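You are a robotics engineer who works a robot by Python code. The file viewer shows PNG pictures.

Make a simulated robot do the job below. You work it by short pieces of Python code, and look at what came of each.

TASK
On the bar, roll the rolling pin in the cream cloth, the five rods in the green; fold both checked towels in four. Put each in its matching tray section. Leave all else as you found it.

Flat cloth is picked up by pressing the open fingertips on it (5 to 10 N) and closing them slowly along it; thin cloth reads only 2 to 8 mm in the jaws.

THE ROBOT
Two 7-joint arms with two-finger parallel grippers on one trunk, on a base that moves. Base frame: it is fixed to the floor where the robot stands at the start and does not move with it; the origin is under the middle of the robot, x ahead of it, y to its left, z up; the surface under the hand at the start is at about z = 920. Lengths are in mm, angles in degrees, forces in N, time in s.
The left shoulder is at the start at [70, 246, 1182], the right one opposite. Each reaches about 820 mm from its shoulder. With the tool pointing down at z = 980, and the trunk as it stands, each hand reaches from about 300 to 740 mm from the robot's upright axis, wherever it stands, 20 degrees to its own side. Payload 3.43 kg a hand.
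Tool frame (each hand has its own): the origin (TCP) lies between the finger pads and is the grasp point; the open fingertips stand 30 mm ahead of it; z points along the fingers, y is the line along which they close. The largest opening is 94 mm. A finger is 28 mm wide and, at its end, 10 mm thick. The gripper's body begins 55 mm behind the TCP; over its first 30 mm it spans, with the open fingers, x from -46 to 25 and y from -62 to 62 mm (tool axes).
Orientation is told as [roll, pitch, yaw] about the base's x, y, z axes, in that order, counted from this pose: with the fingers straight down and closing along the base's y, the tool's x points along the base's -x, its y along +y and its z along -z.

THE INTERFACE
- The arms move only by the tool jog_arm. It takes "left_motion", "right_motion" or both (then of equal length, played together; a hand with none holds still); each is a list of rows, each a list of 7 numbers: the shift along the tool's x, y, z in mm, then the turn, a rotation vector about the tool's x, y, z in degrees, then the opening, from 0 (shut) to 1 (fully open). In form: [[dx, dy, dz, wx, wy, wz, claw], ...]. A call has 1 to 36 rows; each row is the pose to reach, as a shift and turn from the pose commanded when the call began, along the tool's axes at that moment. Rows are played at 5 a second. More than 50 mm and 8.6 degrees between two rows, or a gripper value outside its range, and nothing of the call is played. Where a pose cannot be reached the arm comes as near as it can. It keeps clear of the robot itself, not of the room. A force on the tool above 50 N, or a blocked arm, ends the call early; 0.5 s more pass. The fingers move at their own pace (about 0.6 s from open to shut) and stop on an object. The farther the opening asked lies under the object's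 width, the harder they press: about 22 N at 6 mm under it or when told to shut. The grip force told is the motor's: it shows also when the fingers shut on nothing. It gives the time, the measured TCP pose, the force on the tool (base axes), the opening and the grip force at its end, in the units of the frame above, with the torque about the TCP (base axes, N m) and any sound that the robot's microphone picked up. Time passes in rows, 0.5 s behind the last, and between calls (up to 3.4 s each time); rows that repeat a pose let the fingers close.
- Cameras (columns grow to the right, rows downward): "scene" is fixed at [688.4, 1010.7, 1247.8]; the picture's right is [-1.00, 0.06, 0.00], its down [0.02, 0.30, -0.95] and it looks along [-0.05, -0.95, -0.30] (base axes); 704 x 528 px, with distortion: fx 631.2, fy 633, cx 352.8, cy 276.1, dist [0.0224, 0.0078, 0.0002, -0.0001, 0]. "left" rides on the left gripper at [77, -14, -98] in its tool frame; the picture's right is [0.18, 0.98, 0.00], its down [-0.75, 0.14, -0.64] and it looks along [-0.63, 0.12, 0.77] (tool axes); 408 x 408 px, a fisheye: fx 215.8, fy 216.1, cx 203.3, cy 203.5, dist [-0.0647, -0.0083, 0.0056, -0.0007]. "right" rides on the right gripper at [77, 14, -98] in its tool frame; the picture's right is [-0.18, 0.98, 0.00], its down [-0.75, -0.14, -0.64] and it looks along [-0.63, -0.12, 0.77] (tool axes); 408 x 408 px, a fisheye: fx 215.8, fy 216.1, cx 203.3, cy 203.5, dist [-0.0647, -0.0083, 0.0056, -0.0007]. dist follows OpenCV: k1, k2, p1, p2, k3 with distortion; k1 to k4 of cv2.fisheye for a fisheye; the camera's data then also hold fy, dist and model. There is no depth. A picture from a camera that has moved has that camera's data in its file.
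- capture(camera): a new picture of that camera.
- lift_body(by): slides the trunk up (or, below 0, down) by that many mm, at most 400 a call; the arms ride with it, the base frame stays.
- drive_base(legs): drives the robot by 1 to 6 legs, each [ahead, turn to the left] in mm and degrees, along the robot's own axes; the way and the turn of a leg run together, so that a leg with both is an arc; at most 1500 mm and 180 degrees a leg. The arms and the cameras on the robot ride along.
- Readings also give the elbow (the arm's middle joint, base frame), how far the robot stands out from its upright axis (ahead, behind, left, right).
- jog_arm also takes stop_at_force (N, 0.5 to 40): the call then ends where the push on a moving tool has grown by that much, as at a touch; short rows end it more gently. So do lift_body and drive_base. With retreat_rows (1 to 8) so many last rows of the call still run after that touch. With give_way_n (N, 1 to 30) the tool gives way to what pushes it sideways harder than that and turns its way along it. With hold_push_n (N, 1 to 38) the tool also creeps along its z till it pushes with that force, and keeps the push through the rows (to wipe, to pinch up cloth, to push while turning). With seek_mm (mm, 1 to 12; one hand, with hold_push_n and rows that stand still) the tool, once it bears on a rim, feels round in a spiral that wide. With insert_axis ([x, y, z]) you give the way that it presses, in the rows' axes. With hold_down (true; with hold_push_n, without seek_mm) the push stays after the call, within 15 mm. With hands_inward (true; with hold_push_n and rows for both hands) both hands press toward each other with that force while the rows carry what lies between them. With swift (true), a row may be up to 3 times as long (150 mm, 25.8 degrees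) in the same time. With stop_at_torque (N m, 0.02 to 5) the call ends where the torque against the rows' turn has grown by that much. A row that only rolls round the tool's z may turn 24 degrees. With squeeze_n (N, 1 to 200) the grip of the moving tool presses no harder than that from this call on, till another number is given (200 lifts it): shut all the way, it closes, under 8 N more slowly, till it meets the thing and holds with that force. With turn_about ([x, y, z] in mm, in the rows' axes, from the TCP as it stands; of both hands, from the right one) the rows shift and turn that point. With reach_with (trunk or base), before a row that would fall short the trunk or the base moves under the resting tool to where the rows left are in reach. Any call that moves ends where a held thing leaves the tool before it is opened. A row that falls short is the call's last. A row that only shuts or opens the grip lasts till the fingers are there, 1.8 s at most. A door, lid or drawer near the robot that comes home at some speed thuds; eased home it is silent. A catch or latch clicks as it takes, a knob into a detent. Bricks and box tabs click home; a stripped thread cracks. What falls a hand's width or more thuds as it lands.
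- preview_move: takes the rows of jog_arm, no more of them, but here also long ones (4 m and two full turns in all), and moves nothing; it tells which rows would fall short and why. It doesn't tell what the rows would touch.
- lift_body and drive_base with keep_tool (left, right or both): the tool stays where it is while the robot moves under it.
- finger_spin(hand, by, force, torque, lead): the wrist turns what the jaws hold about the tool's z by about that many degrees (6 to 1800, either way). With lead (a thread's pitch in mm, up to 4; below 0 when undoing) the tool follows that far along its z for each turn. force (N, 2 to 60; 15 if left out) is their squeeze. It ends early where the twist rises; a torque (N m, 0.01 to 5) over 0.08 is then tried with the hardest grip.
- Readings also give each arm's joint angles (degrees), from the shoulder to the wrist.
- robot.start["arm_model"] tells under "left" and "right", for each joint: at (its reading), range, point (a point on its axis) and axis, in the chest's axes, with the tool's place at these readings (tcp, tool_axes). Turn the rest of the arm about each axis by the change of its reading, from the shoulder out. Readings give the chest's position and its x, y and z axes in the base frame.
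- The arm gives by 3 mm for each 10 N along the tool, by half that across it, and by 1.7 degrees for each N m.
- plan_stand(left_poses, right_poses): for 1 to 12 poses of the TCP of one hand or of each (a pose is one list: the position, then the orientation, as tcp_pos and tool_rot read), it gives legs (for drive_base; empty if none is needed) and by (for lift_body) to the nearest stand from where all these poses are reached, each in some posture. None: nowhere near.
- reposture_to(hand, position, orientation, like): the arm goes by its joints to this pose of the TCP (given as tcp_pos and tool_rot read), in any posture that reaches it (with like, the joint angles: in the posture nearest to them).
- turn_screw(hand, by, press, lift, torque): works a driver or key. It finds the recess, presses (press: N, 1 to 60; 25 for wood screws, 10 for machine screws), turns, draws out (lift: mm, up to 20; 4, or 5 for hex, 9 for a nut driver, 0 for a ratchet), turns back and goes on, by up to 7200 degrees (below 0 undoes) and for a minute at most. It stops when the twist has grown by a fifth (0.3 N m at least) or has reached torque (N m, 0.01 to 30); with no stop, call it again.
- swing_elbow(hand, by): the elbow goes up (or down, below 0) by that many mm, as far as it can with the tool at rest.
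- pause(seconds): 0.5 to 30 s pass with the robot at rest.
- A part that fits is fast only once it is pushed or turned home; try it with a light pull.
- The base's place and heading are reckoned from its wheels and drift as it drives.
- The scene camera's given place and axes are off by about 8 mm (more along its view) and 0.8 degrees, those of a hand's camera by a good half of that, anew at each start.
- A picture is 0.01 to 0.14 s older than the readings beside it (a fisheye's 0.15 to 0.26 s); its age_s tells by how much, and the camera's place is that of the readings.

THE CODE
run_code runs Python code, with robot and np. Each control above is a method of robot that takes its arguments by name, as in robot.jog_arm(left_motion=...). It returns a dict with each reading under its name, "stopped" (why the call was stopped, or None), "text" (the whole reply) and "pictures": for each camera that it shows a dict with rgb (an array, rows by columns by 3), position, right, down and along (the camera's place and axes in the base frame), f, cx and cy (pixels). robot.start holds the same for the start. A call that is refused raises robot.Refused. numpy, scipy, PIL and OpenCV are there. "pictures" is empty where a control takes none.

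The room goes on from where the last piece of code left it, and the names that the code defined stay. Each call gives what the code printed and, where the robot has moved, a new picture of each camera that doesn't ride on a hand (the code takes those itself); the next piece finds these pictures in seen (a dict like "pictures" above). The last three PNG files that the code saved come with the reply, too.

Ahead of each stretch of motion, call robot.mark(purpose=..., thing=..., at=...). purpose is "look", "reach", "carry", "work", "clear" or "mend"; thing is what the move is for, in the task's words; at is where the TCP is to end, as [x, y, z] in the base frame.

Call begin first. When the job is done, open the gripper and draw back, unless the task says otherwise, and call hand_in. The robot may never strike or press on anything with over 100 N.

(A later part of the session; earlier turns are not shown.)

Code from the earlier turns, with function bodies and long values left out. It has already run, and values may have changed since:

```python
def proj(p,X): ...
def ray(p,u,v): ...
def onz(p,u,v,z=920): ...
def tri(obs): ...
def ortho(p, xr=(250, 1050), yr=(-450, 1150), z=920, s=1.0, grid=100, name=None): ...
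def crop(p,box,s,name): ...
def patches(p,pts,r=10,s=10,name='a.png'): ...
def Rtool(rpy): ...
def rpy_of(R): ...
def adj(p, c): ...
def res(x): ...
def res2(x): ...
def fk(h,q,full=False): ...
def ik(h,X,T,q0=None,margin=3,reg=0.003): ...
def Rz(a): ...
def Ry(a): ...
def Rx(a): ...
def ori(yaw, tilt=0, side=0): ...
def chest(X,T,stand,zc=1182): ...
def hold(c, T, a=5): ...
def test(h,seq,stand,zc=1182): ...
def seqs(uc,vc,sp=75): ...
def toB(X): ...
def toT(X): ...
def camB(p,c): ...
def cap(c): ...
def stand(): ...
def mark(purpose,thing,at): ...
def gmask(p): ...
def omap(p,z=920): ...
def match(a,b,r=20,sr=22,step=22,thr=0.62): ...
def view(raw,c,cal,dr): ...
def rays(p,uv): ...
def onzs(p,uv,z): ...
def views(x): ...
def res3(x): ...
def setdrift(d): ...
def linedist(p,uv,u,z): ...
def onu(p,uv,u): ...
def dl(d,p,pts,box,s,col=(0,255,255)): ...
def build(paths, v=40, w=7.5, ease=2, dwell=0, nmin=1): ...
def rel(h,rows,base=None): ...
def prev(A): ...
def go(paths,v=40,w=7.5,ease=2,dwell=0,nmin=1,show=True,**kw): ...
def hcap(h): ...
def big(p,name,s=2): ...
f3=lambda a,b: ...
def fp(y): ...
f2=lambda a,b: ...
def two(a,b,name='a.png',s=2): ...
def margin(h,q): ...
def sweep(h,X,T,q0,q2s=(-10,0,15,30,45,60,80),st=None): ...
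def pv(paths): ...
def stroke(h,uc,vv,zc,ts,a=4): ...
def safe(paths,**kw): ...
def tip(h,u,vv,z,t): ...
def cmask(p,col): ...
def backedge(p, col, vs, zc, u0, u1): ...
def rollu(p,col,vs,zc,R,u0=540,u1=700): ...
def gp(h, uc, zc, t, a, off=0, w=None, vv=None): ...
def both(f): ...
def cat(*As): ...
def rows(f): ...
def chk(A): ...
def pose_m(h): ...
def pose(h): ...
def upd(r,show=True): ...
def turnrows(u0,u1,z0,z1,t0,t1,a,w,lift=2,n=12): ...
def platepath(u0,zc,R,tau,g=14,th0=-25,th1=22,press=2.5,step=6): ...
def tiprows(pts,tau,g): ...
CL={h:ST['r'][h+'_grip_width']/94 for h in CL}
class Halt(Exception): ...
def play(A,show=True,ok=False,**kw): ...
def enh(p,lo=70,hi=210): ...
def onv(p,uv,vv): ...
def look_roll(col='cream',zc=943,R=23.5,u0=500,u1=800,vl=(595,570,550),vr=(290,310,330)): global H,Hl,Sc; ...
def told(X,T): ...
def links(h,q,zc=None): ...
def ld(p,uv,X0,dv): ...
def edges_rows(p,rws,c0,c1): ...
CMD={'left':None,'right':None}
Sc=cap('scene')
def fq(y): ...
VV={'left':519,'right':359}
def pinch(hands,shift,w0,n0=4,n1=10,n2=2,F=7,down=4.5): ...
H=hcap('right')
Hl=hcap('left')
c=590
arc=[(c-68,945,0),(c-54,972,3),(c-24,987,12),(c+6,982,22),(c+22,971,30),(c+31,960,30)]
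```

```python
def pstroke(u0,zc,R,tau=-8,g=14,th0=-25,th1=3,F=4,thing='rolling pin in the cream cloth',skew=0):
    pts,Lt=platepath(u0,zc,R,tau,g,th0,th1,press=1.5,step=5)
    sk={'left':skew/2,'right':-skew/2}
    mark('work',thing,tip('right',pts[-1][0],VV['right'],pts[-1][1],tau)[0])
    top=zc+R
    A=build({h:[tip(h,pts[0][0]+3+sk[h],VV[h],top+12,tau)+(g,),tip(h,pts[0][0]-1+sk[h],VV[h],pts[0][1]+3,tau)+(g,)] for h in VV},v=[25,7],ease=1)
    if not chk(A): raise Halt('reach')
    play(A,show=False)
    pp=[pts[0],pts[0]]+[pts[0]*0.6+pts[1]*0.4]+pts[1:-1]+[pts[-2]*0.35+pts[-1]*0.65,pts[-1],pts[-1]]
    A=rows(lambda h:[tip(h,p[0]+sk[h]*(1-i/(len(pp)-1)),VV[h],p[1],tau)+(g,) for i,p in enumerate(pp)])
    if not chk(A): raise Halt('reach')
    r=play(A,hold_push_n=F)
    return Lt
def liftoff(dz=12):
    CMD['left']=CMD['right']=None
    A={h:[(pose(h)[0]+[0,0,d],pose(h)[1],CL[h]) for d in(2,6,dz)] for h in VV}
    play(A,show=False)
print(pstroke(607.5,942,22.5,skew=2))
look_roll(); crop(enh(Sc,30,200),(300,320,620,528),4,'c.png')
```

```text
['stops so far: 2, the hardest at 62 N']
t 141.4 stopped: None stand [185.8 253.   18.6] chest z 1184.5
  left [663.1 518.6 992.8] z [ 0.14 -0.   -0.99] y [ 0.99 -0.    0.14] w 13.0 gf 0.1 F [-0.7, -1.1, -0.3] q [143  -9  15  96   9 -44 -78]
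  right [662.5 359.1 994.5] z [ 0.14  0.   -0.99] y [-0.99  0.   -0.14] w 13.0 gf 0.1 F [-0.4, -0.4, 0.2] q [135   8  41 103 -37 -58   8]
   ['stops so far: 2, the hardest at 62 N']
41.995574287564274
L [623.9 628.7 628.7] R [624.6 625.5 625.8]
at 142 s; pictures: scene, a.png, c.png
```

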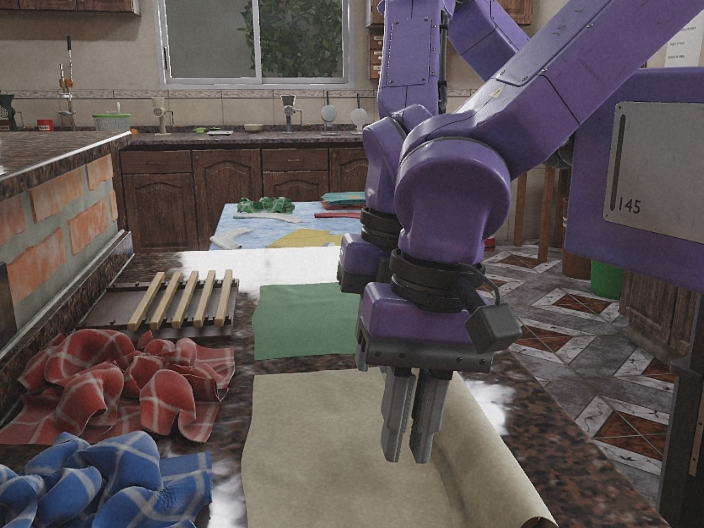

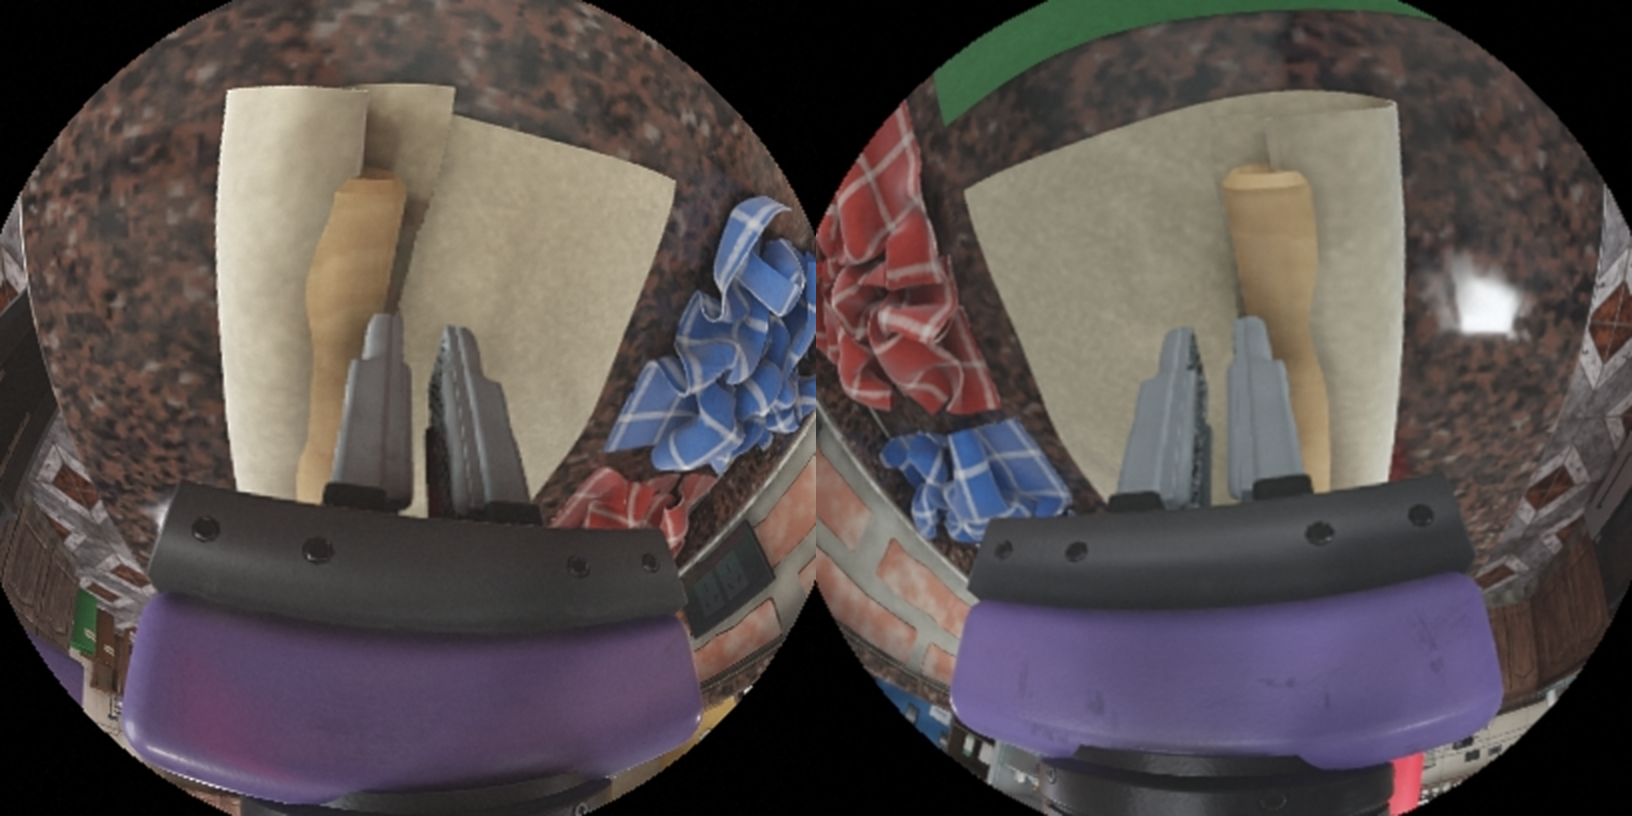

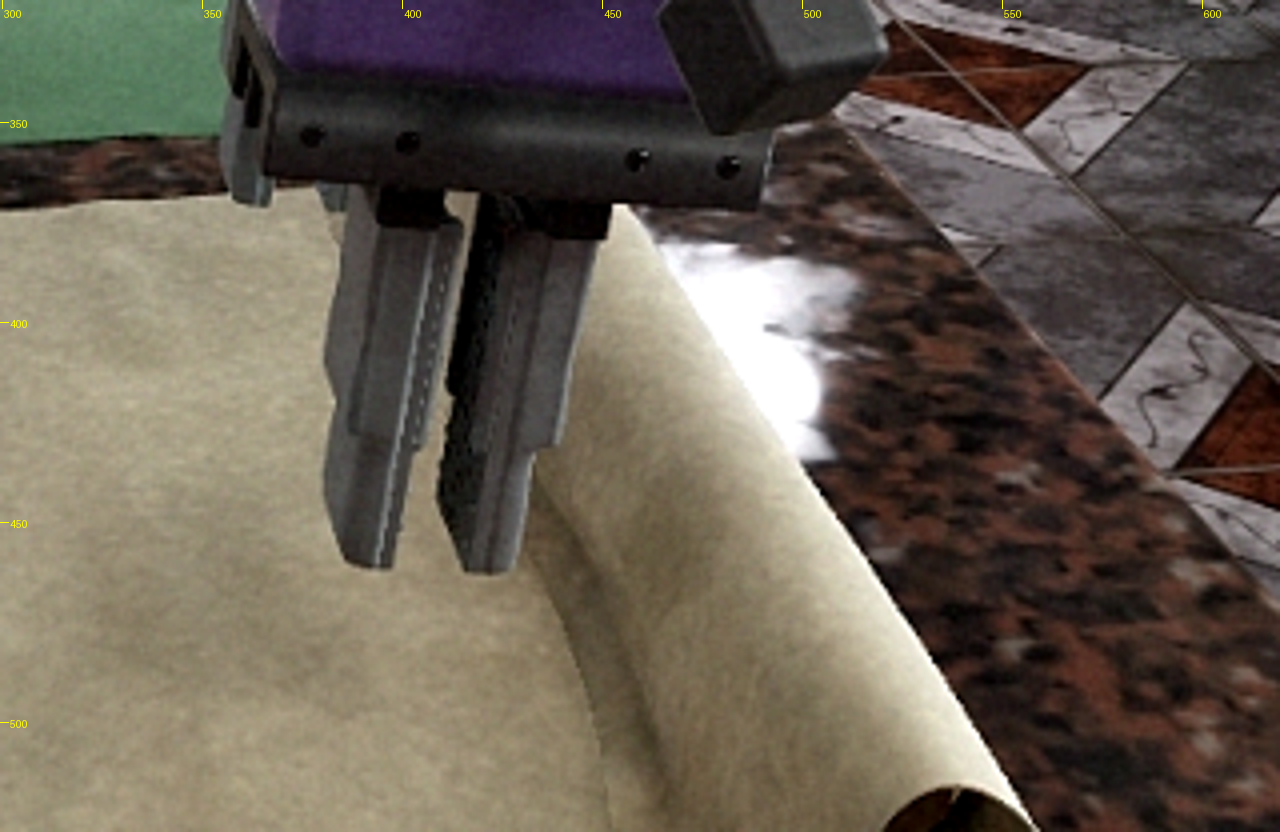

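```python
look_roll(); crop(enh(Sc,30,200),(300,320,620,528),4,'c.png')
```

```text
L [608.5 606.4 606.2] R [605.  605.2 605.4]
at 143 s; pictures: a.png, c.png
```

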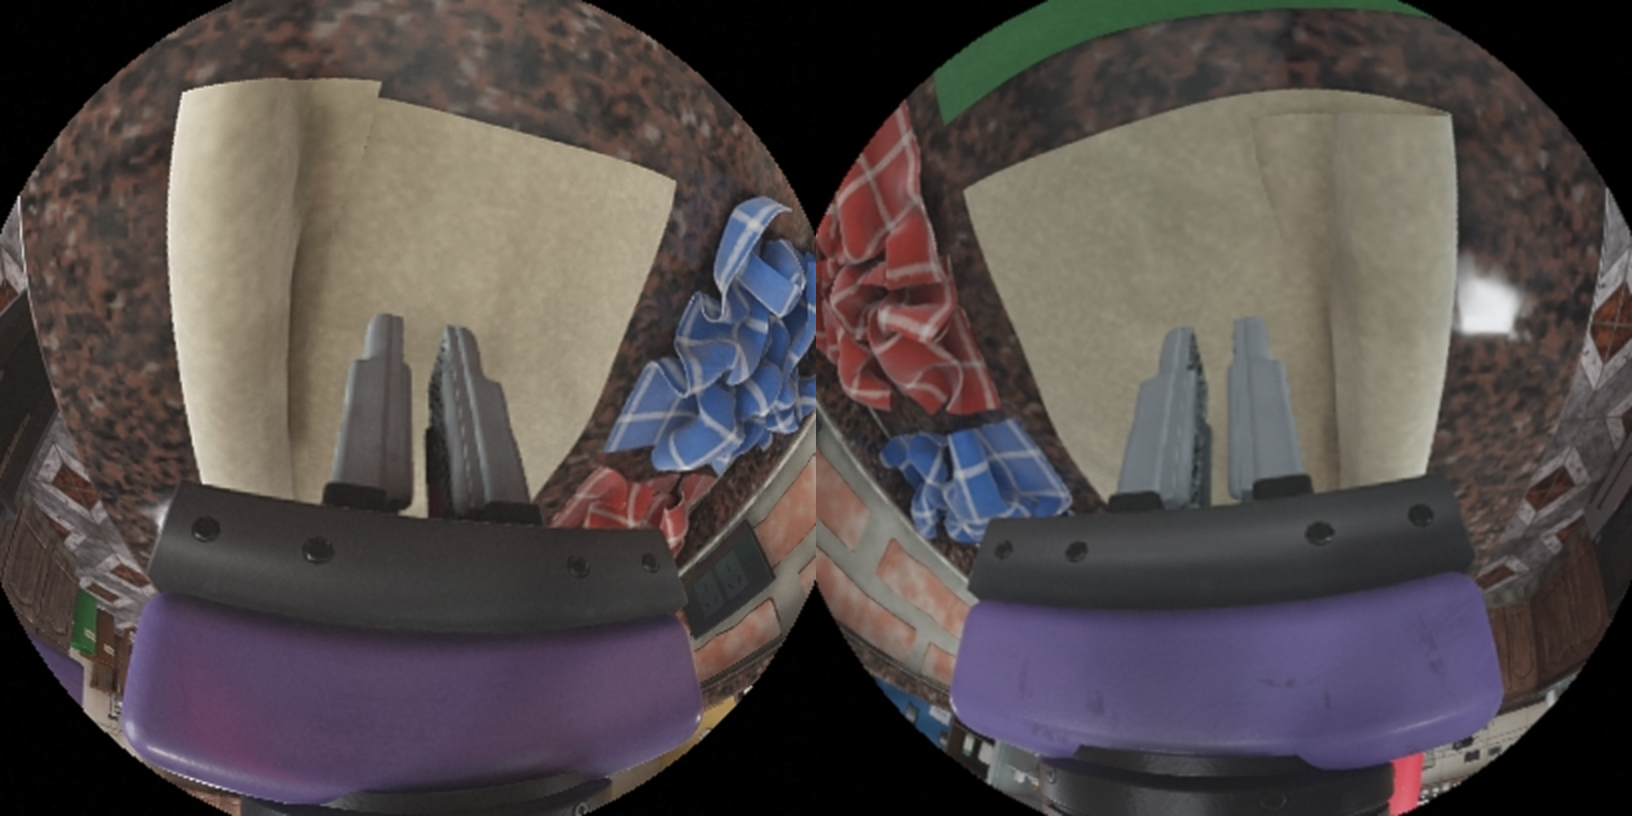

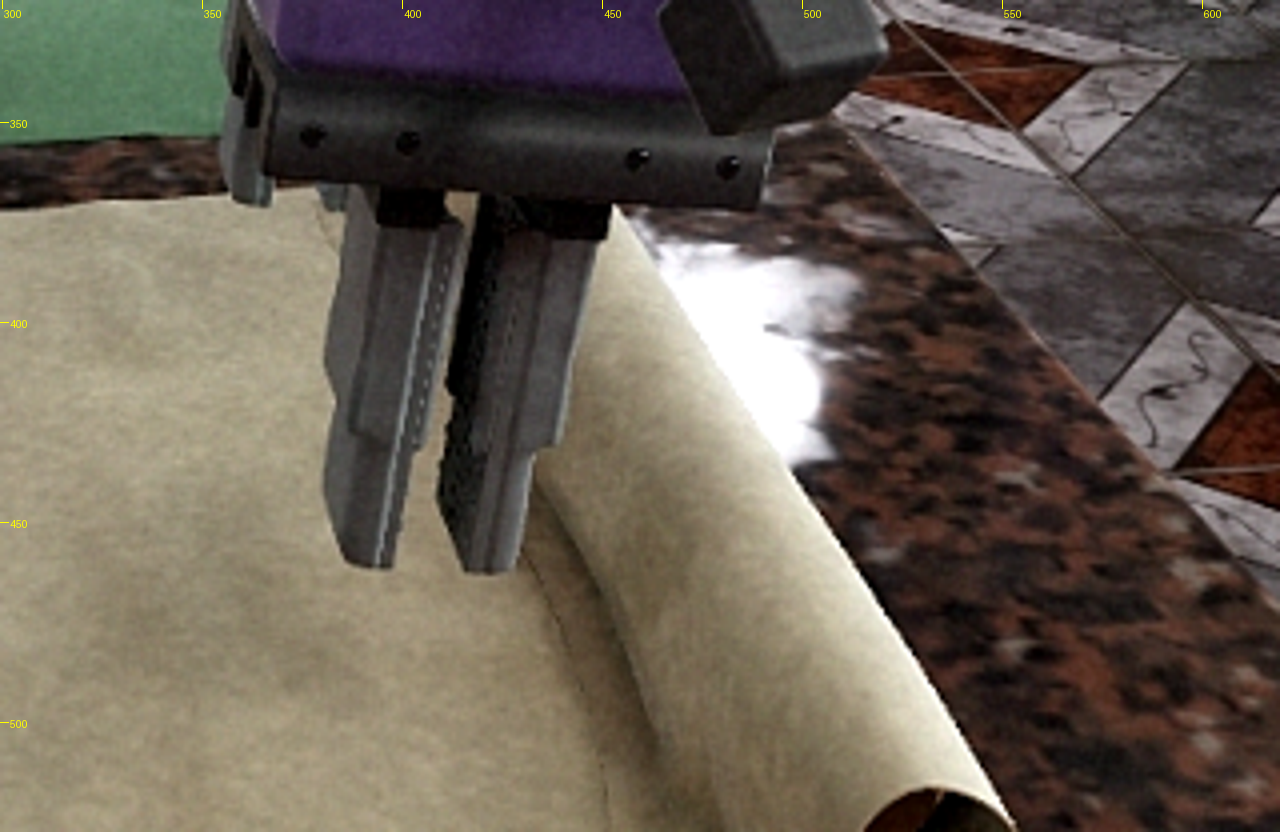

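```python
PZ={'left':0.,'right':0.}
def prow(h,p,tau,g,dz=0): 
    X,T=tip(h,p[0],VV[h],p[1]+dz+PZ[h],tau); return (X,T,g/94)
def smooth(pts): return [pts[0]*0.6+pts[1]*0.4]+list(pts[1:-1])+[pts[-2]*0.35+pts[-1]*0.65,pts[-1]]
def reset_rows(h,p0,top,tau,g):
    X,T=pose(h); tp=X+30*T[:,2]; u,z=tp[0],tp[2]-PZ[h]; hi=top+11
    ps=[(u,z+5),(u,hi),(u*0.7+p0[0]*0.3,hi+2),(u*0.25+p0[0]*0.75,hi+1),(p0[0],hi-4),(p0[0]-0.5,p0[1]+5),(p0[0],p0[1])]
    return [prow(h,p,tau,g) for p in ps]
tau,g=-8,14
pts,Lt=platepath(606,942,22.5,tau,g,-25,14,press=4.5,step=5); print(Lt,np.round(pts[0],1),np.round(pts[-1],1))
CMD={'left':None,'right':None}
mark('work','rolling pin in the cream cloth',prow('right',pts[-1],tau,g)[0])
A={h:reset_rows(h,pts[0],964.5,tau,g)+[prow(h,p,tau,g) for p in smooth(pts)] for h in VV}
if chk(A): r=play(A); CMD={h:A[h][-1][:2] for h in A}
look_roll(); crop(enh(Sc,30,200),(300,320,620,528),4,'c.png')
```

```text
46.31526418625024 [581.1 955.7] [673.1 961.5]
t 146.8 stopped: None stand [185.8 253.   18.6] chest z 1184.0
  left [668.6 519.  991.6] z [ 0.14 -0.   -0.99] y [ 0.99 -0.    0.14] w 12.8 gf 0.1 F [0.0, -1.4, 2.3] q [142  -9  15  94   8 -44 -78]
  right [668.5 358.8 992. ] z [ 0.14 -0.   -0.99] y [-0.99 -0.01 -0.14] w 12.8 gf 0.0 F [0.4, -0.6, 1.8] q [134   8  40 101 -37 -59   7]
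   ['stops so far: 2, the hardest at 62 N']
L [657.  655.5 657. ] R [651.1 652.6 652.8]
at 147 s; pictures: scene, a.png, c.png
```

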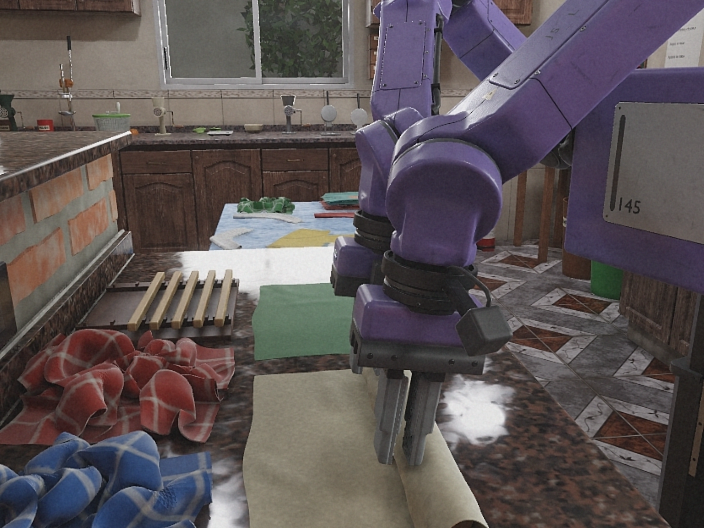

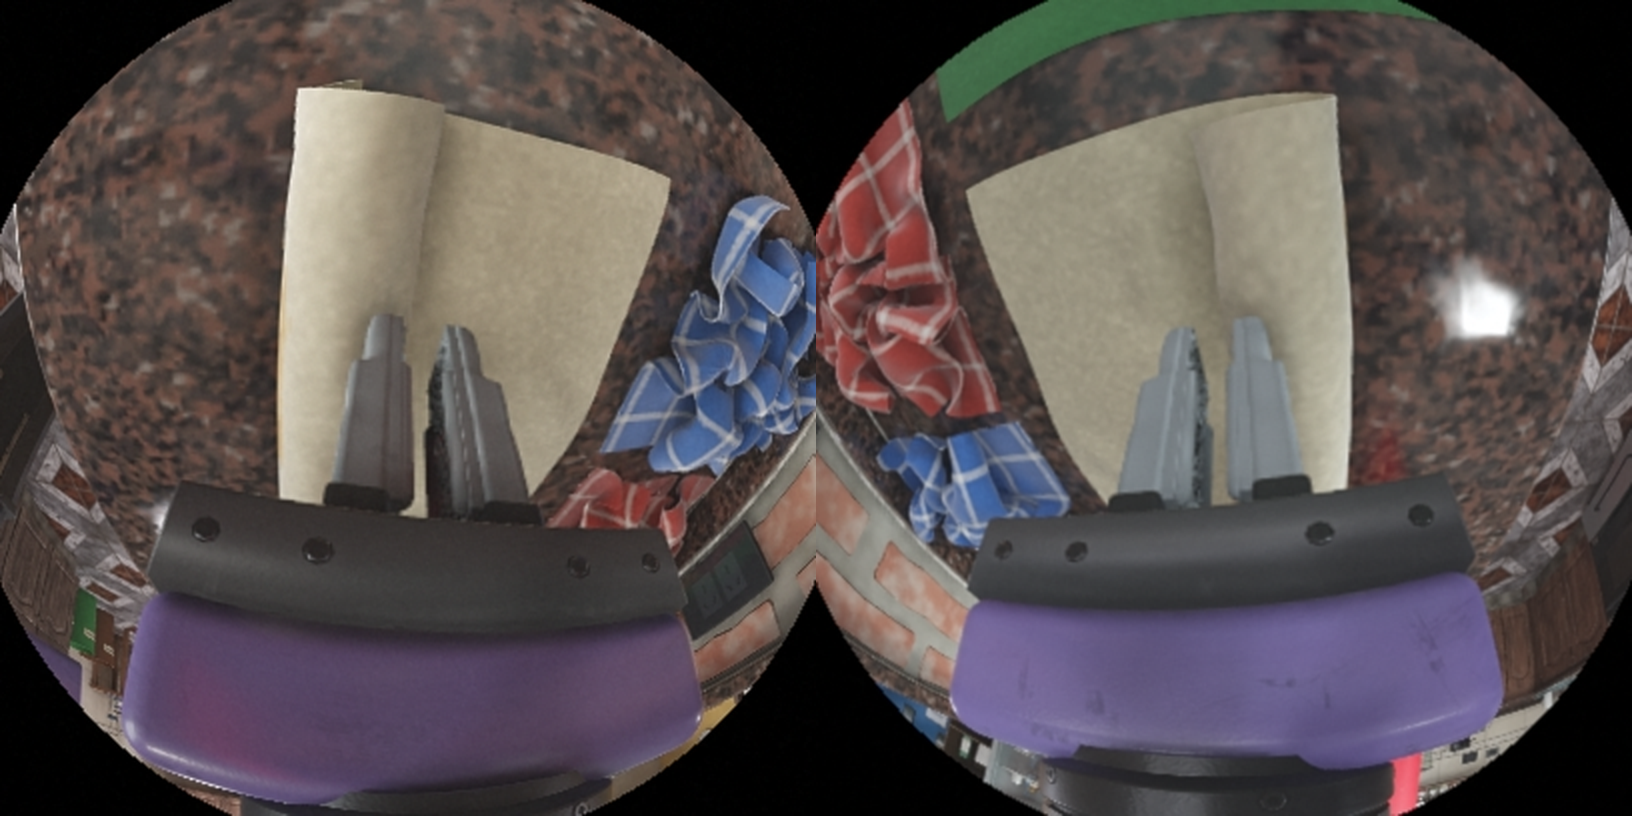

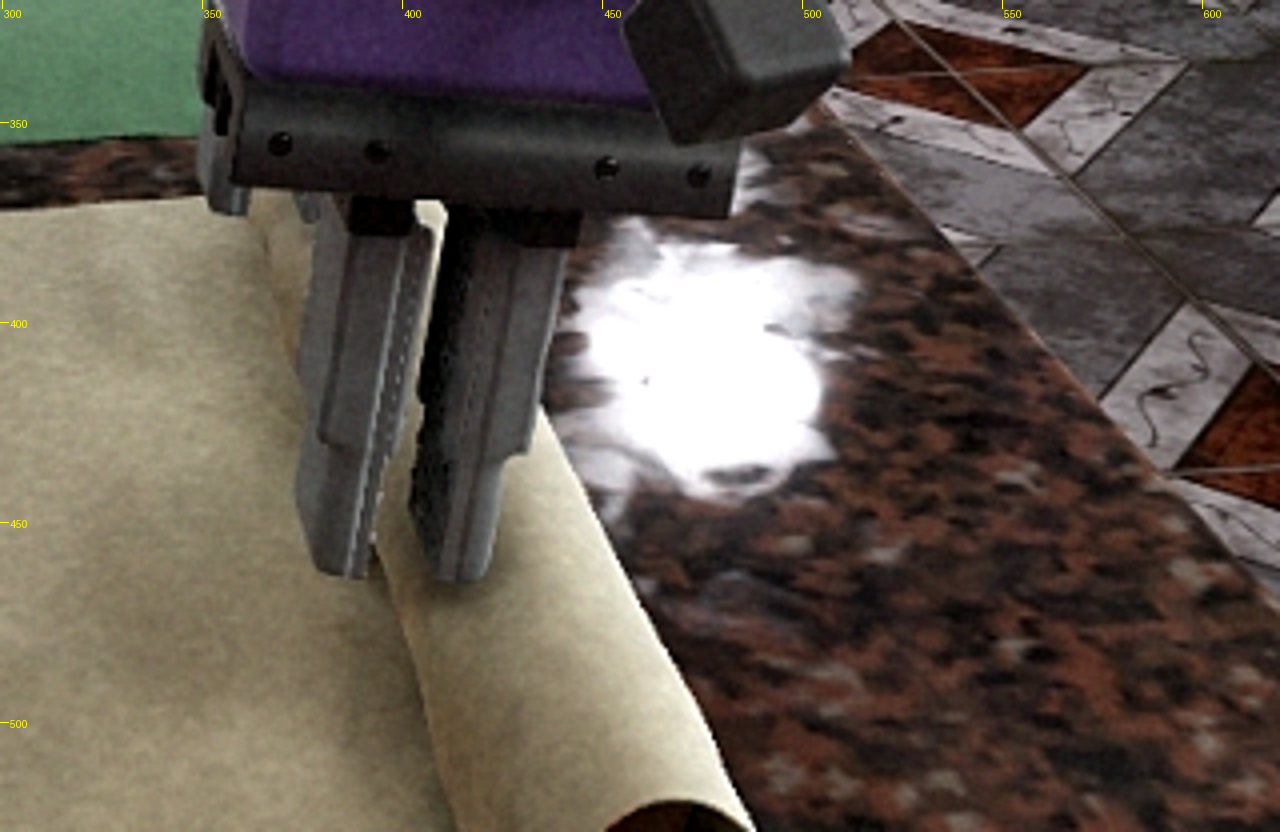

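```python
a,b=look_roll(); print('far',onz(Hl,*f2(670,180),921),onz(H,*f2(966-816,190),921))
```

```text
L [657.8 656.  657. ] R [651.3 652.6 652.8]
far [790.52 611.29 921.  ] [792.6  270.97 921.  ]
at 147 s; pictures: a.png
```

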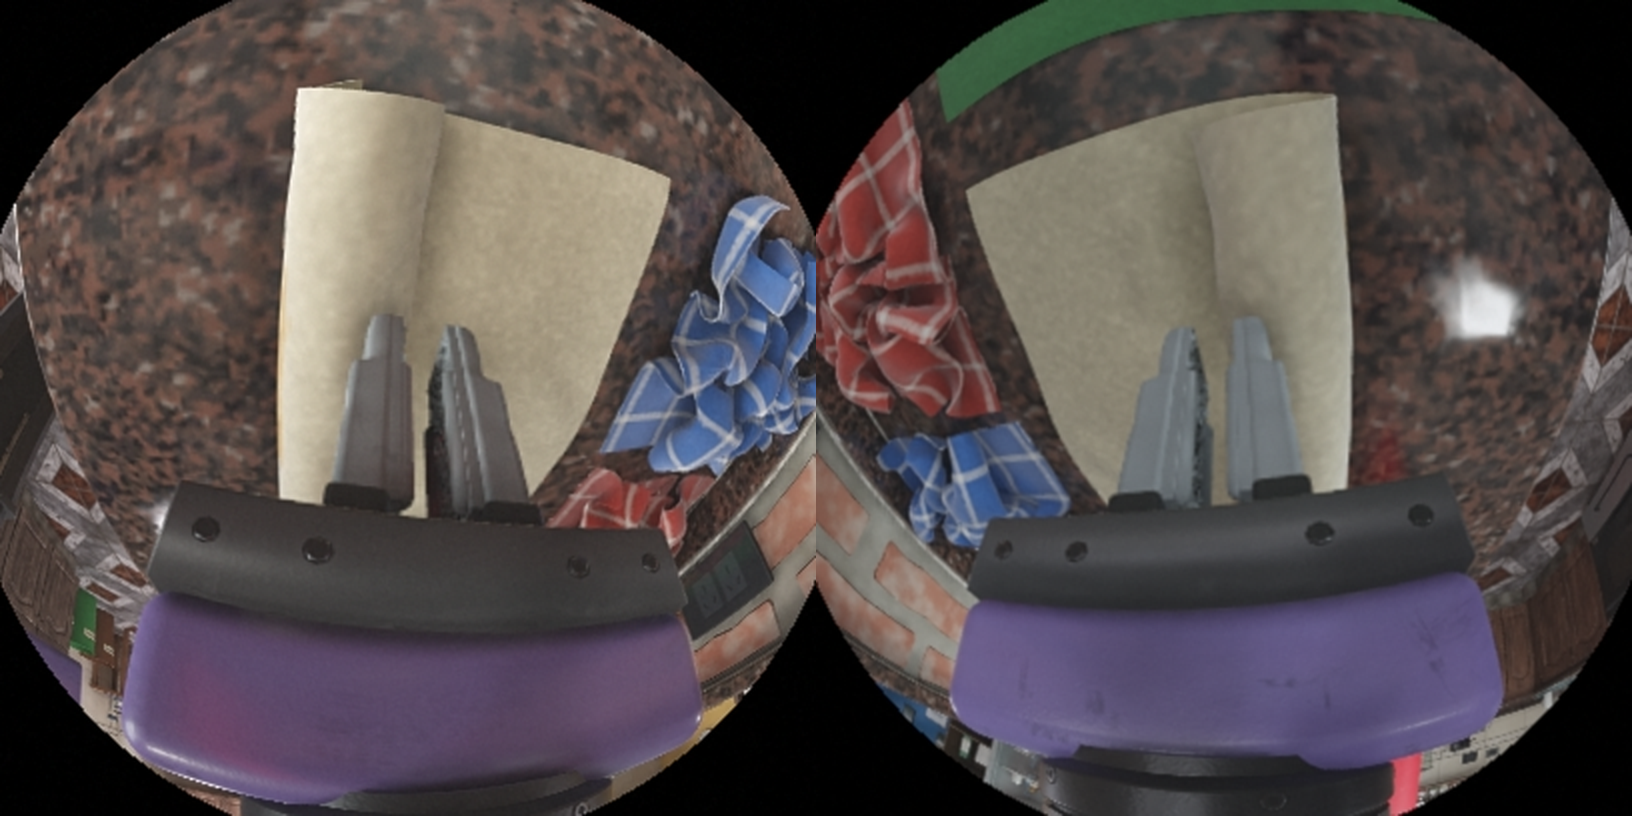

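```python
def cycle(uL,uR,zc=942,R=22.5,press=5.5,th1=12,thing='rolling pin in the cream cloth',hold_extra=0):
    u0={'left':uL,'right':uR}; um=(uL+uR)/2
    pts,Lt=platepath(um,zc,R,tau,g,-25,th1,press=press,step=5)
    mark('work',thing,prow('right',pts[-1],tau,g)[0])
    off={h:np.array([u0[h]-um,0]) for h in VV}
    rl=reset_rows('left',pts[0]+off['left'],zc+R,tau,g); rr=reset_rows('right',pts[0]+off['right'],zc+R,tau,g)
    XR,TR=pose('right'); hr=(XR-[0,0,hold_extra],TR,g/94)
    sp=smooth(pts); n=len(sp)
    A={'left':rl+[rl[-1]]*len(rr),'right':[hr]*len(rl)+rr}
    for h in VV: A[h]=A[h]+[prow(h,p+off[h]*(1-(i+1)/n),tau,g) for i,p in enumerate(sp)]
    if not chk(A): raise Halt('reach')
    r=play(A); CMD.update({h:A[h][-1][:2] for h in A}); return Lt
print(cycle(656,653,hold_extra=1.5))
a,b=look_roll(u1=820); crop(enh(Sc,30,200),(200,320,520,528),4,'c.png')
```

```text
t 152.3 stopped: None stand [185.8 253.   18.6] chest z 1184.5
  left [715.7 519.1 990.2] z [ 0.14 -0.   -0.99] y [ 0.99 -0.    0.14] w 12.8 gf 0.1 F [-0.3, -1.0, 1.2] q [134 -11  14  80  10 -52 -76]
  right [715.4 359.2 991.6] z [ 0.14 -0.   -0.99] y [-0.99 -0.01 -0.14] w 12.6 gf 0.1 F [0.6, 0.1, 3.3] q [129   8  39  92 -35 -62   0]
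   ['stops so far: 2, the hardest at 62 N']
45.529866022852794
L [699.1 697.3 699.3] R [699.3 698.8 700.6]
at 152 s; pictures: scene, a.png, c.png
```

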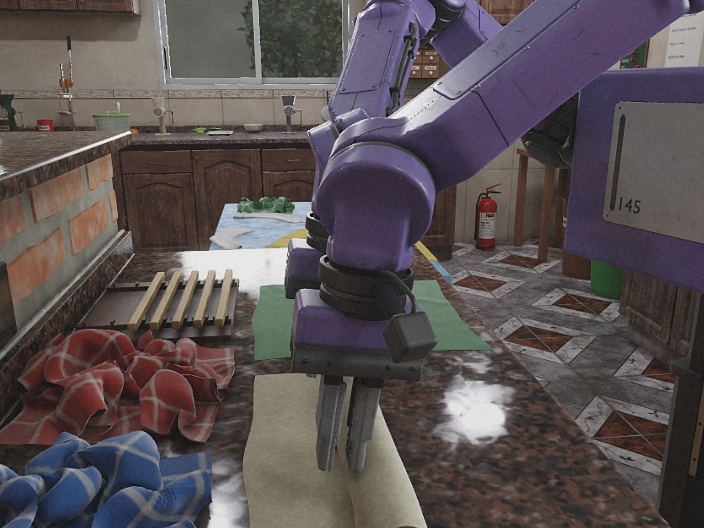

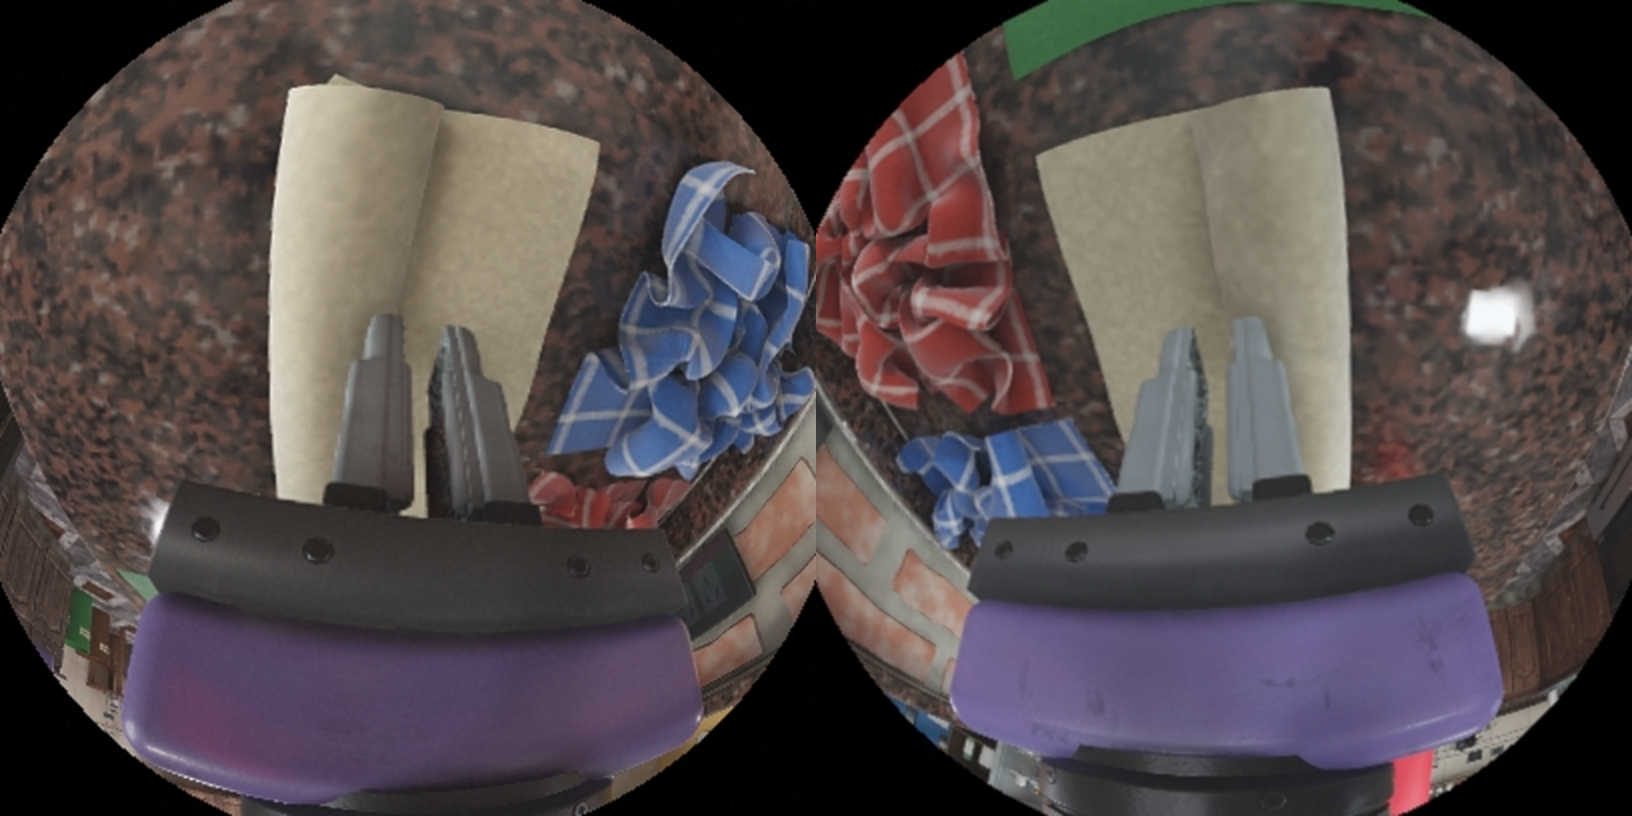

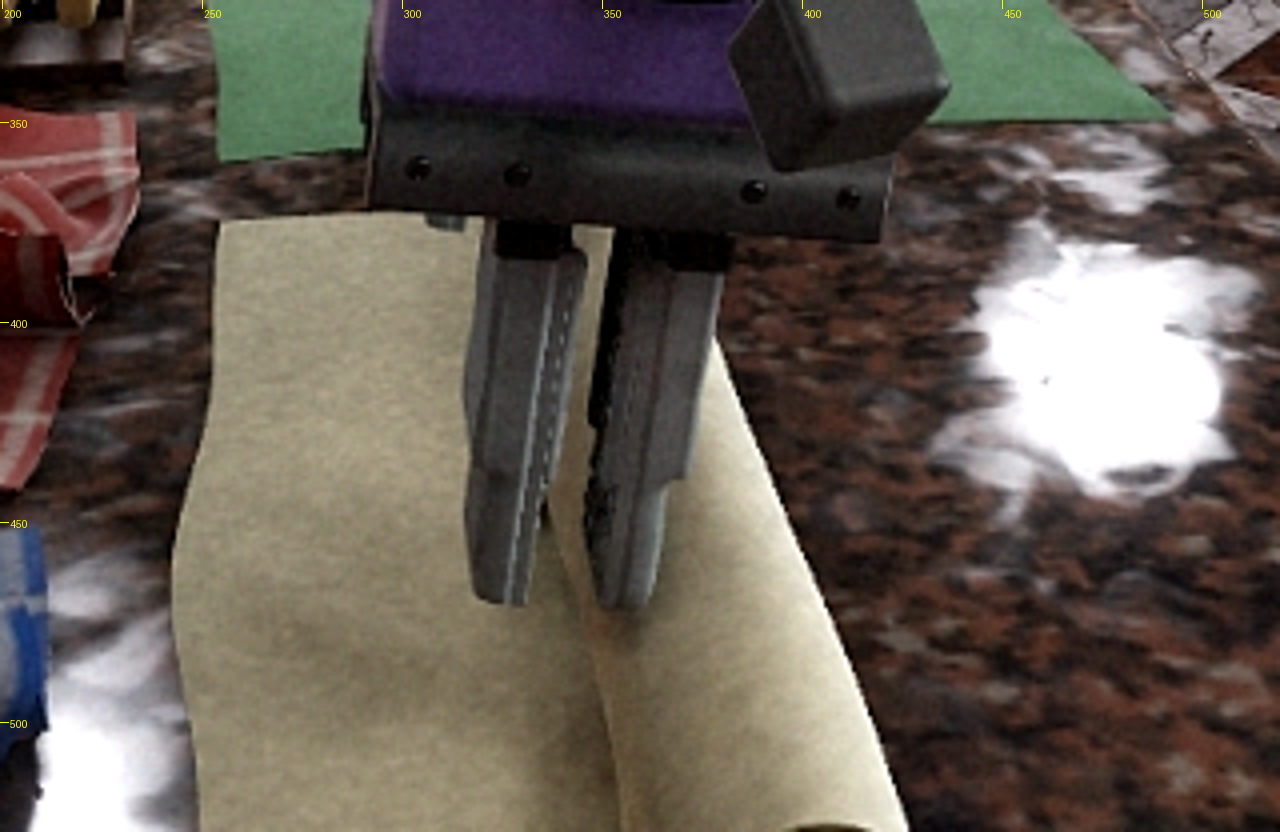

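```python
PZ['left']=-1.2
print(cycle(699,700))
a,b=look_roll(u1=820)
```

```text
t 157.8 stopped: None stand [185.8 253.   18.6] chest z 1184.9
  left [760.7 518.9 990.9] z [ 0.14 -0.   -0.99] y [ 0.99 -0.    0.14] w 12.6 gf 0.0 F [0.0, -1.1, 3.3] q [125 -12  14  64  11 -60 -72]
  right [760.2 358.9 992. ] z [ 0.14 -0.   -0.99] y [-0.99 -0.01 -0.14] w 12.6 gf 0.0 F [0.7, -0.3, 2.3] q [124   8  40  82 -34 -67  -5]
   ['stops so far: 2, the hardest at 62 N']
45.529866022852794
L [747.  746.5 746.5] R [745.1 745.3 746.5]
at 158 s; pictures: scene, a.png
```

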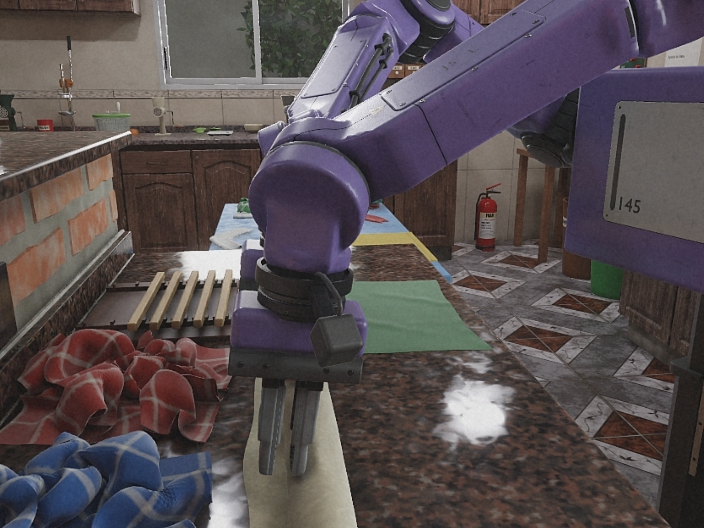

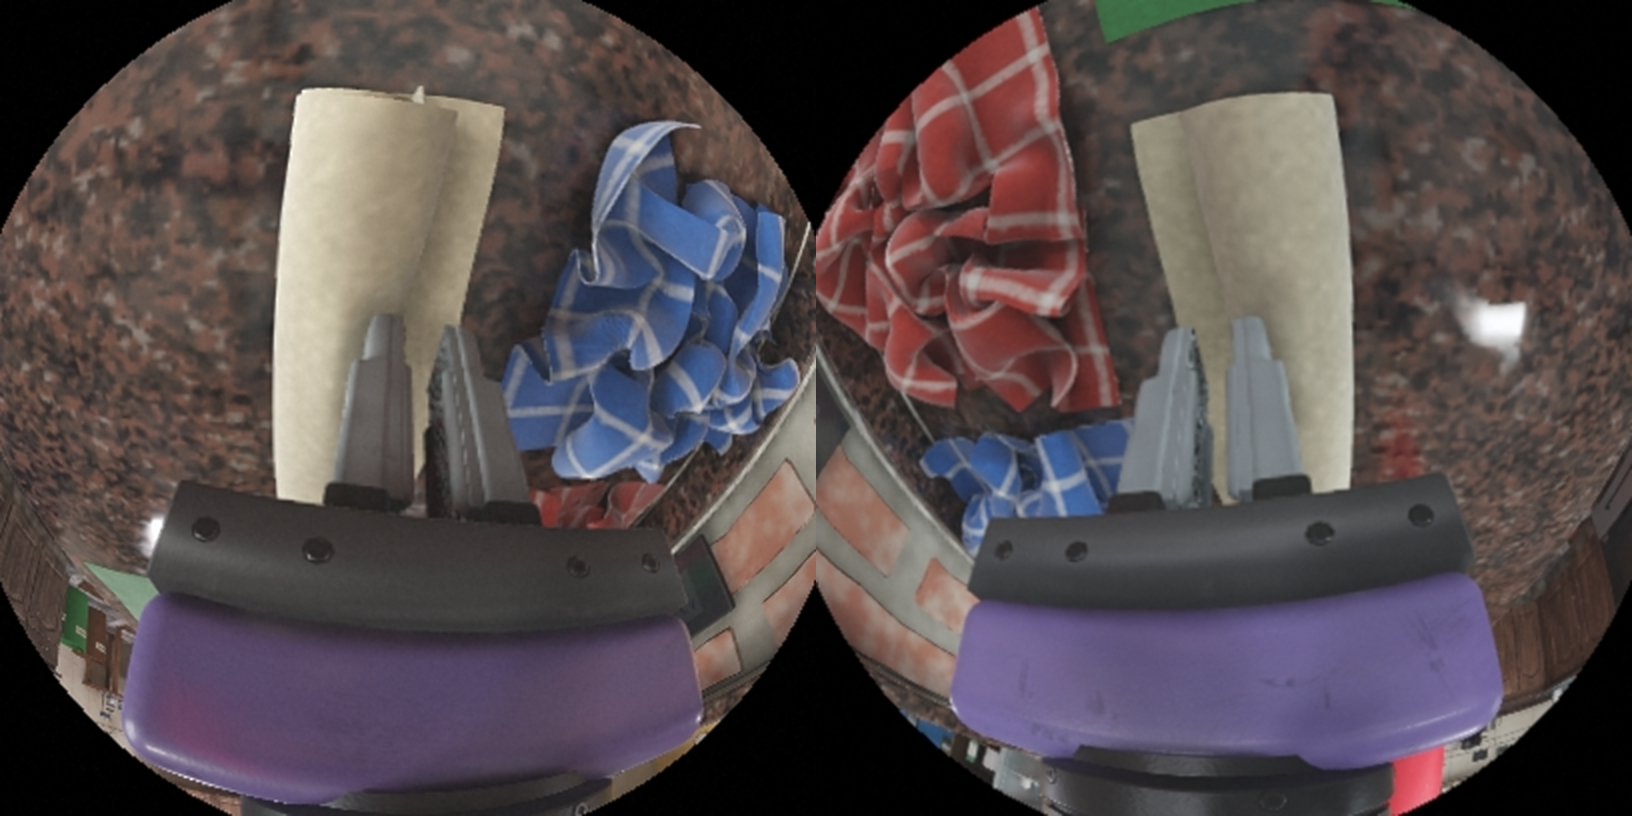

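```python
def reset_rows(h,p0,top,tau,g):
    X,T=pose(h); tp=X+30*T[:,2]; u,z=tp[0],tp[2]-PZ[h]; hi=top+11
    ps=[(u,z+5),(u,hi),(u*0.7+p0[0]*0.3,hi+2),(u*0.25+p0[0]*0.75,hi+1),(p0[0],hi-4),(p0[0]-0.5,p0[1]+5),(p0[0],p0[1])]
    out=[prow(h,p,tau,g) for p in ps]
    return [(a[0]+[0,(tp[1]-VV[h])*k,0],a[1],a[2]) for a,k in zip(out,(1,1,0.7,0.25,0,0,0))]
VV['right']=318; PZ['right']=-0.5
print(cycle(746.5,745.5,th1=10))
a,b=look_roll(u1=820,vr=(280,290,298))
```

```text
t 163.2 stopped: None stand [185.8 253.1  18.6] chest z 1184.4
  left [805.1 519.2 993.1] z [ 0.14 -0.   -0.99] y [ 0.99 -0.    0.14] w 12.4 gf 0.0 F [0.9, -1.0, 6.6] q [112 -14  12  41  14 -74 -68]
  right [805.3 317.9 993.6] z [ 0.14  0.   -0.99] y [-0.99 -0.   -0.14] w 12.4 gf 0.0 F [1.2, -0.9, 6.7] q [122  14  39  77 -34 -69 -12]
   ['stops so far: 2, the hardest at 62 N']
44.74446785945534
L [790.3 790.8 790.8] R [793.8 794.  793.3]
at 163 s; pictures: scene, a.png
```

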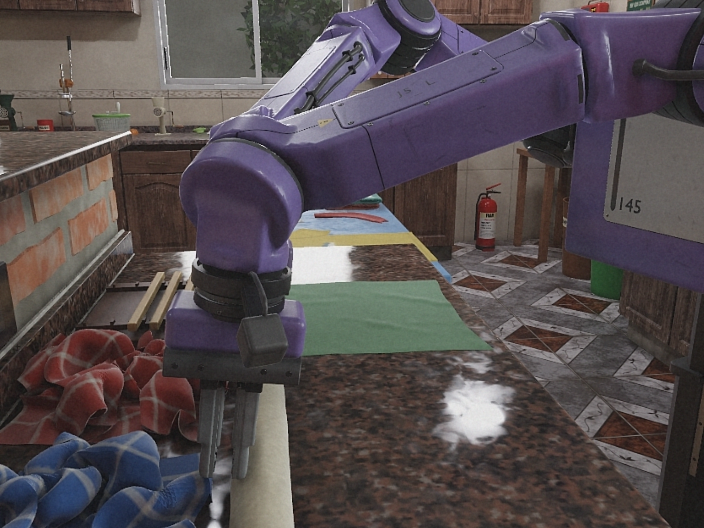

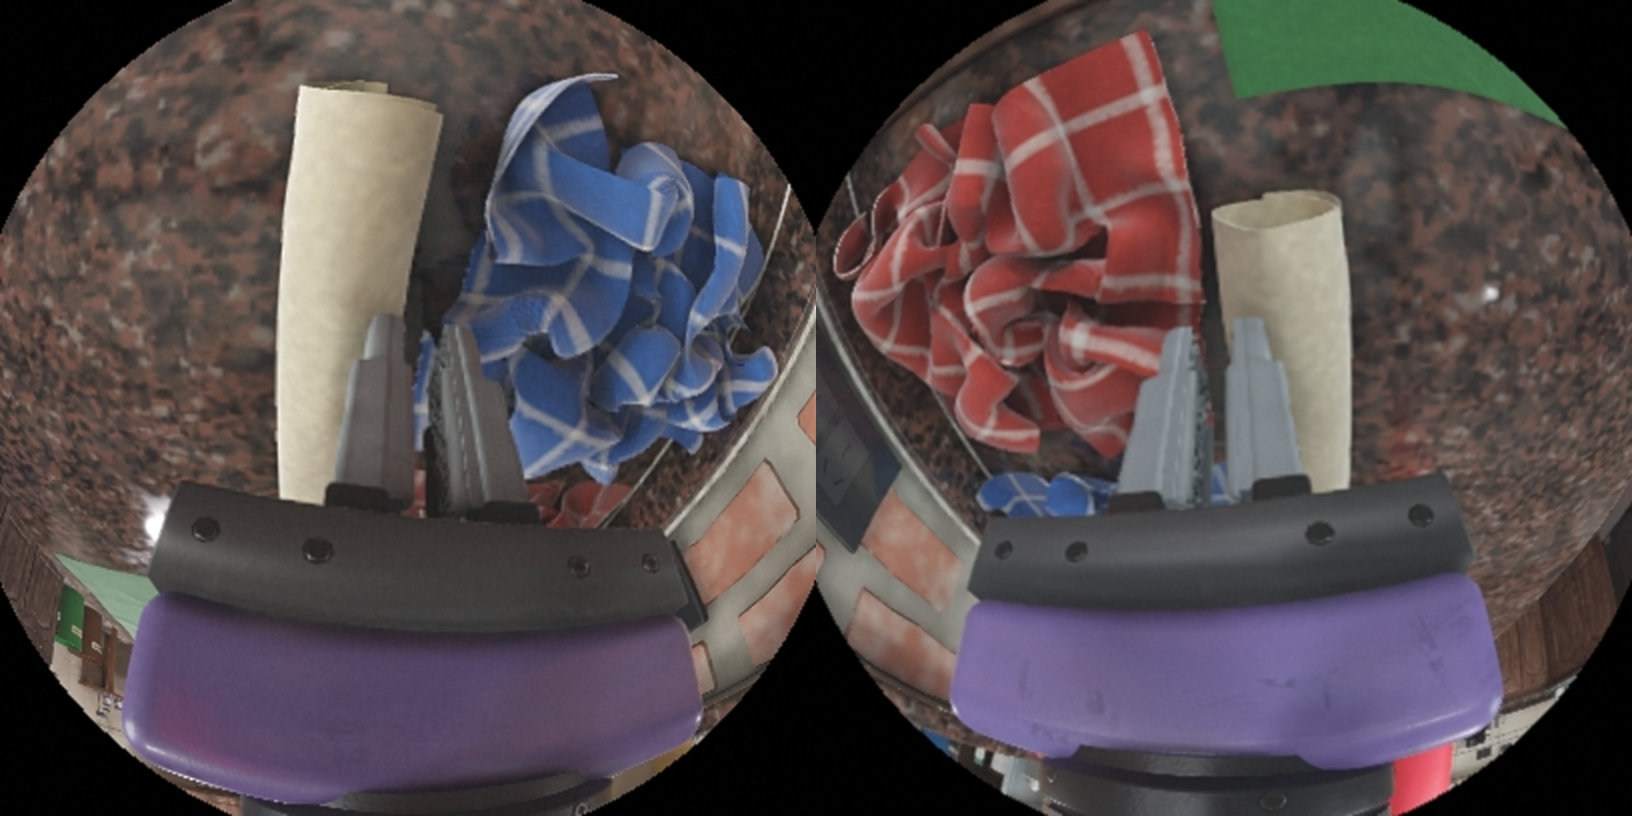

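```python
uc,zc=792,943
X,T=pose('left')
mark('reach','rolling pin in the cream cloth',gp('left',uc,zc,-20,7,vv=448)[0])
A={'left':[(X+[0,0,6],T,g/94),(X+[0,0,16],T,g/94),(X+[-3,-8,24],T,g/94)]}
A['left']+=[(a[0],a[1],a[2]/94) for a in(gp('left',uc+8,zc,-11,-44,0,36,492),gp('left',uc+2,zc,-15,-42,0,58,464),gp('left',uc,zc,-19,-34,0,62,450),gp('left',uc,zc,-20,-26,0,62,448))]
if chk(A): play(A)
Hl=hcap('left'); big(Hl,'b.png',2); ul=rollu(Hl,'cream',(560,530,500),943,23.5,700,820); print(ul)
if abs(ul.mean()-uc)<4:
    A=build({'left':[gp('left',uc,zc,-20,7,0,60,448)]},v=12,ease=0)
    r=play(A,stop_at_force=8)
    if not r['stopped']: r=play({'left':[(a[0],a[1],a[2]/94) for a in[gp('left',uc,zc,-20,8,0,w,448) for w in(52,42,34,34)]]})
Hl=hcap('left');H=hcap('right');two(Hl,H)
```

```text
t 165.1 stopped: None stand [185.8 253.   18.6] chest z 1184.6
  left [772.3 448.1 995.4] z [ 0.34 -0.   -0.94] y [ 0.94 -0.    0.34] w 62.0 gf 0.0 F [-1.5, -0.9, -0.5] q [129 -14  22  73  -7 -42 -62]
  right [806.1 318.  993.1] z [ 0.14  0.   -0.99] y [-0.99 -0.   -0.14] w 12.4 gf 0.0 F [1.4, -0.9, 5.5] q [122  14  39  77 -34 -69 -12]
   ['stops so far: 2, the hardest at 62 N']
[790.1 789.3 786.5]
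t 166.8 stopped: None stand [185.8 253.   18.6] chest z 1184.6
  left [783.5 448.  964.6] z [ 0.34 -0.   -0.94] y [0.94 0.   0.34] w 59.2 gf 0.1 F [-2.2, -1.1, -0.5] q [123 -16  21  68  -8 -41 -62]
  right [806.  317.8 992.9] z [ 0.14  0.   -0.99] y [-0.99 -0.   -0.14] w 12.4 gf 0.0 F [1.4, -0.4, 4.9] q [122  14  39  77 -34 -69 -12]
   ['stops so far: 2, the hardest at 62 N']
t 168.1 stopped: None stand [185.8 253.   18.6] chest z 1184.6
  left [783.7 447.9 963.9] z [ 0.34  0.   -0.94] y [ 0.94 -0.01  0.34] w 46.0 gf 20.9 F [-5.0, -1.4, 0.3] q [123 -16  21  68  -8 -41 -62]
  right [805.8 317.7 992.3] z [ 0.14  0.   -0.99] y [-0.99 -0.   -0.14] w 12.4 gf 0.1 F [2.6, 0.0, 3.3] q [122  14  39  77 -34 -69 -12]
   ['stops so far: 2, the hardest at 62 N']
at 168 s; pictures: scene, b.png, a.png
```

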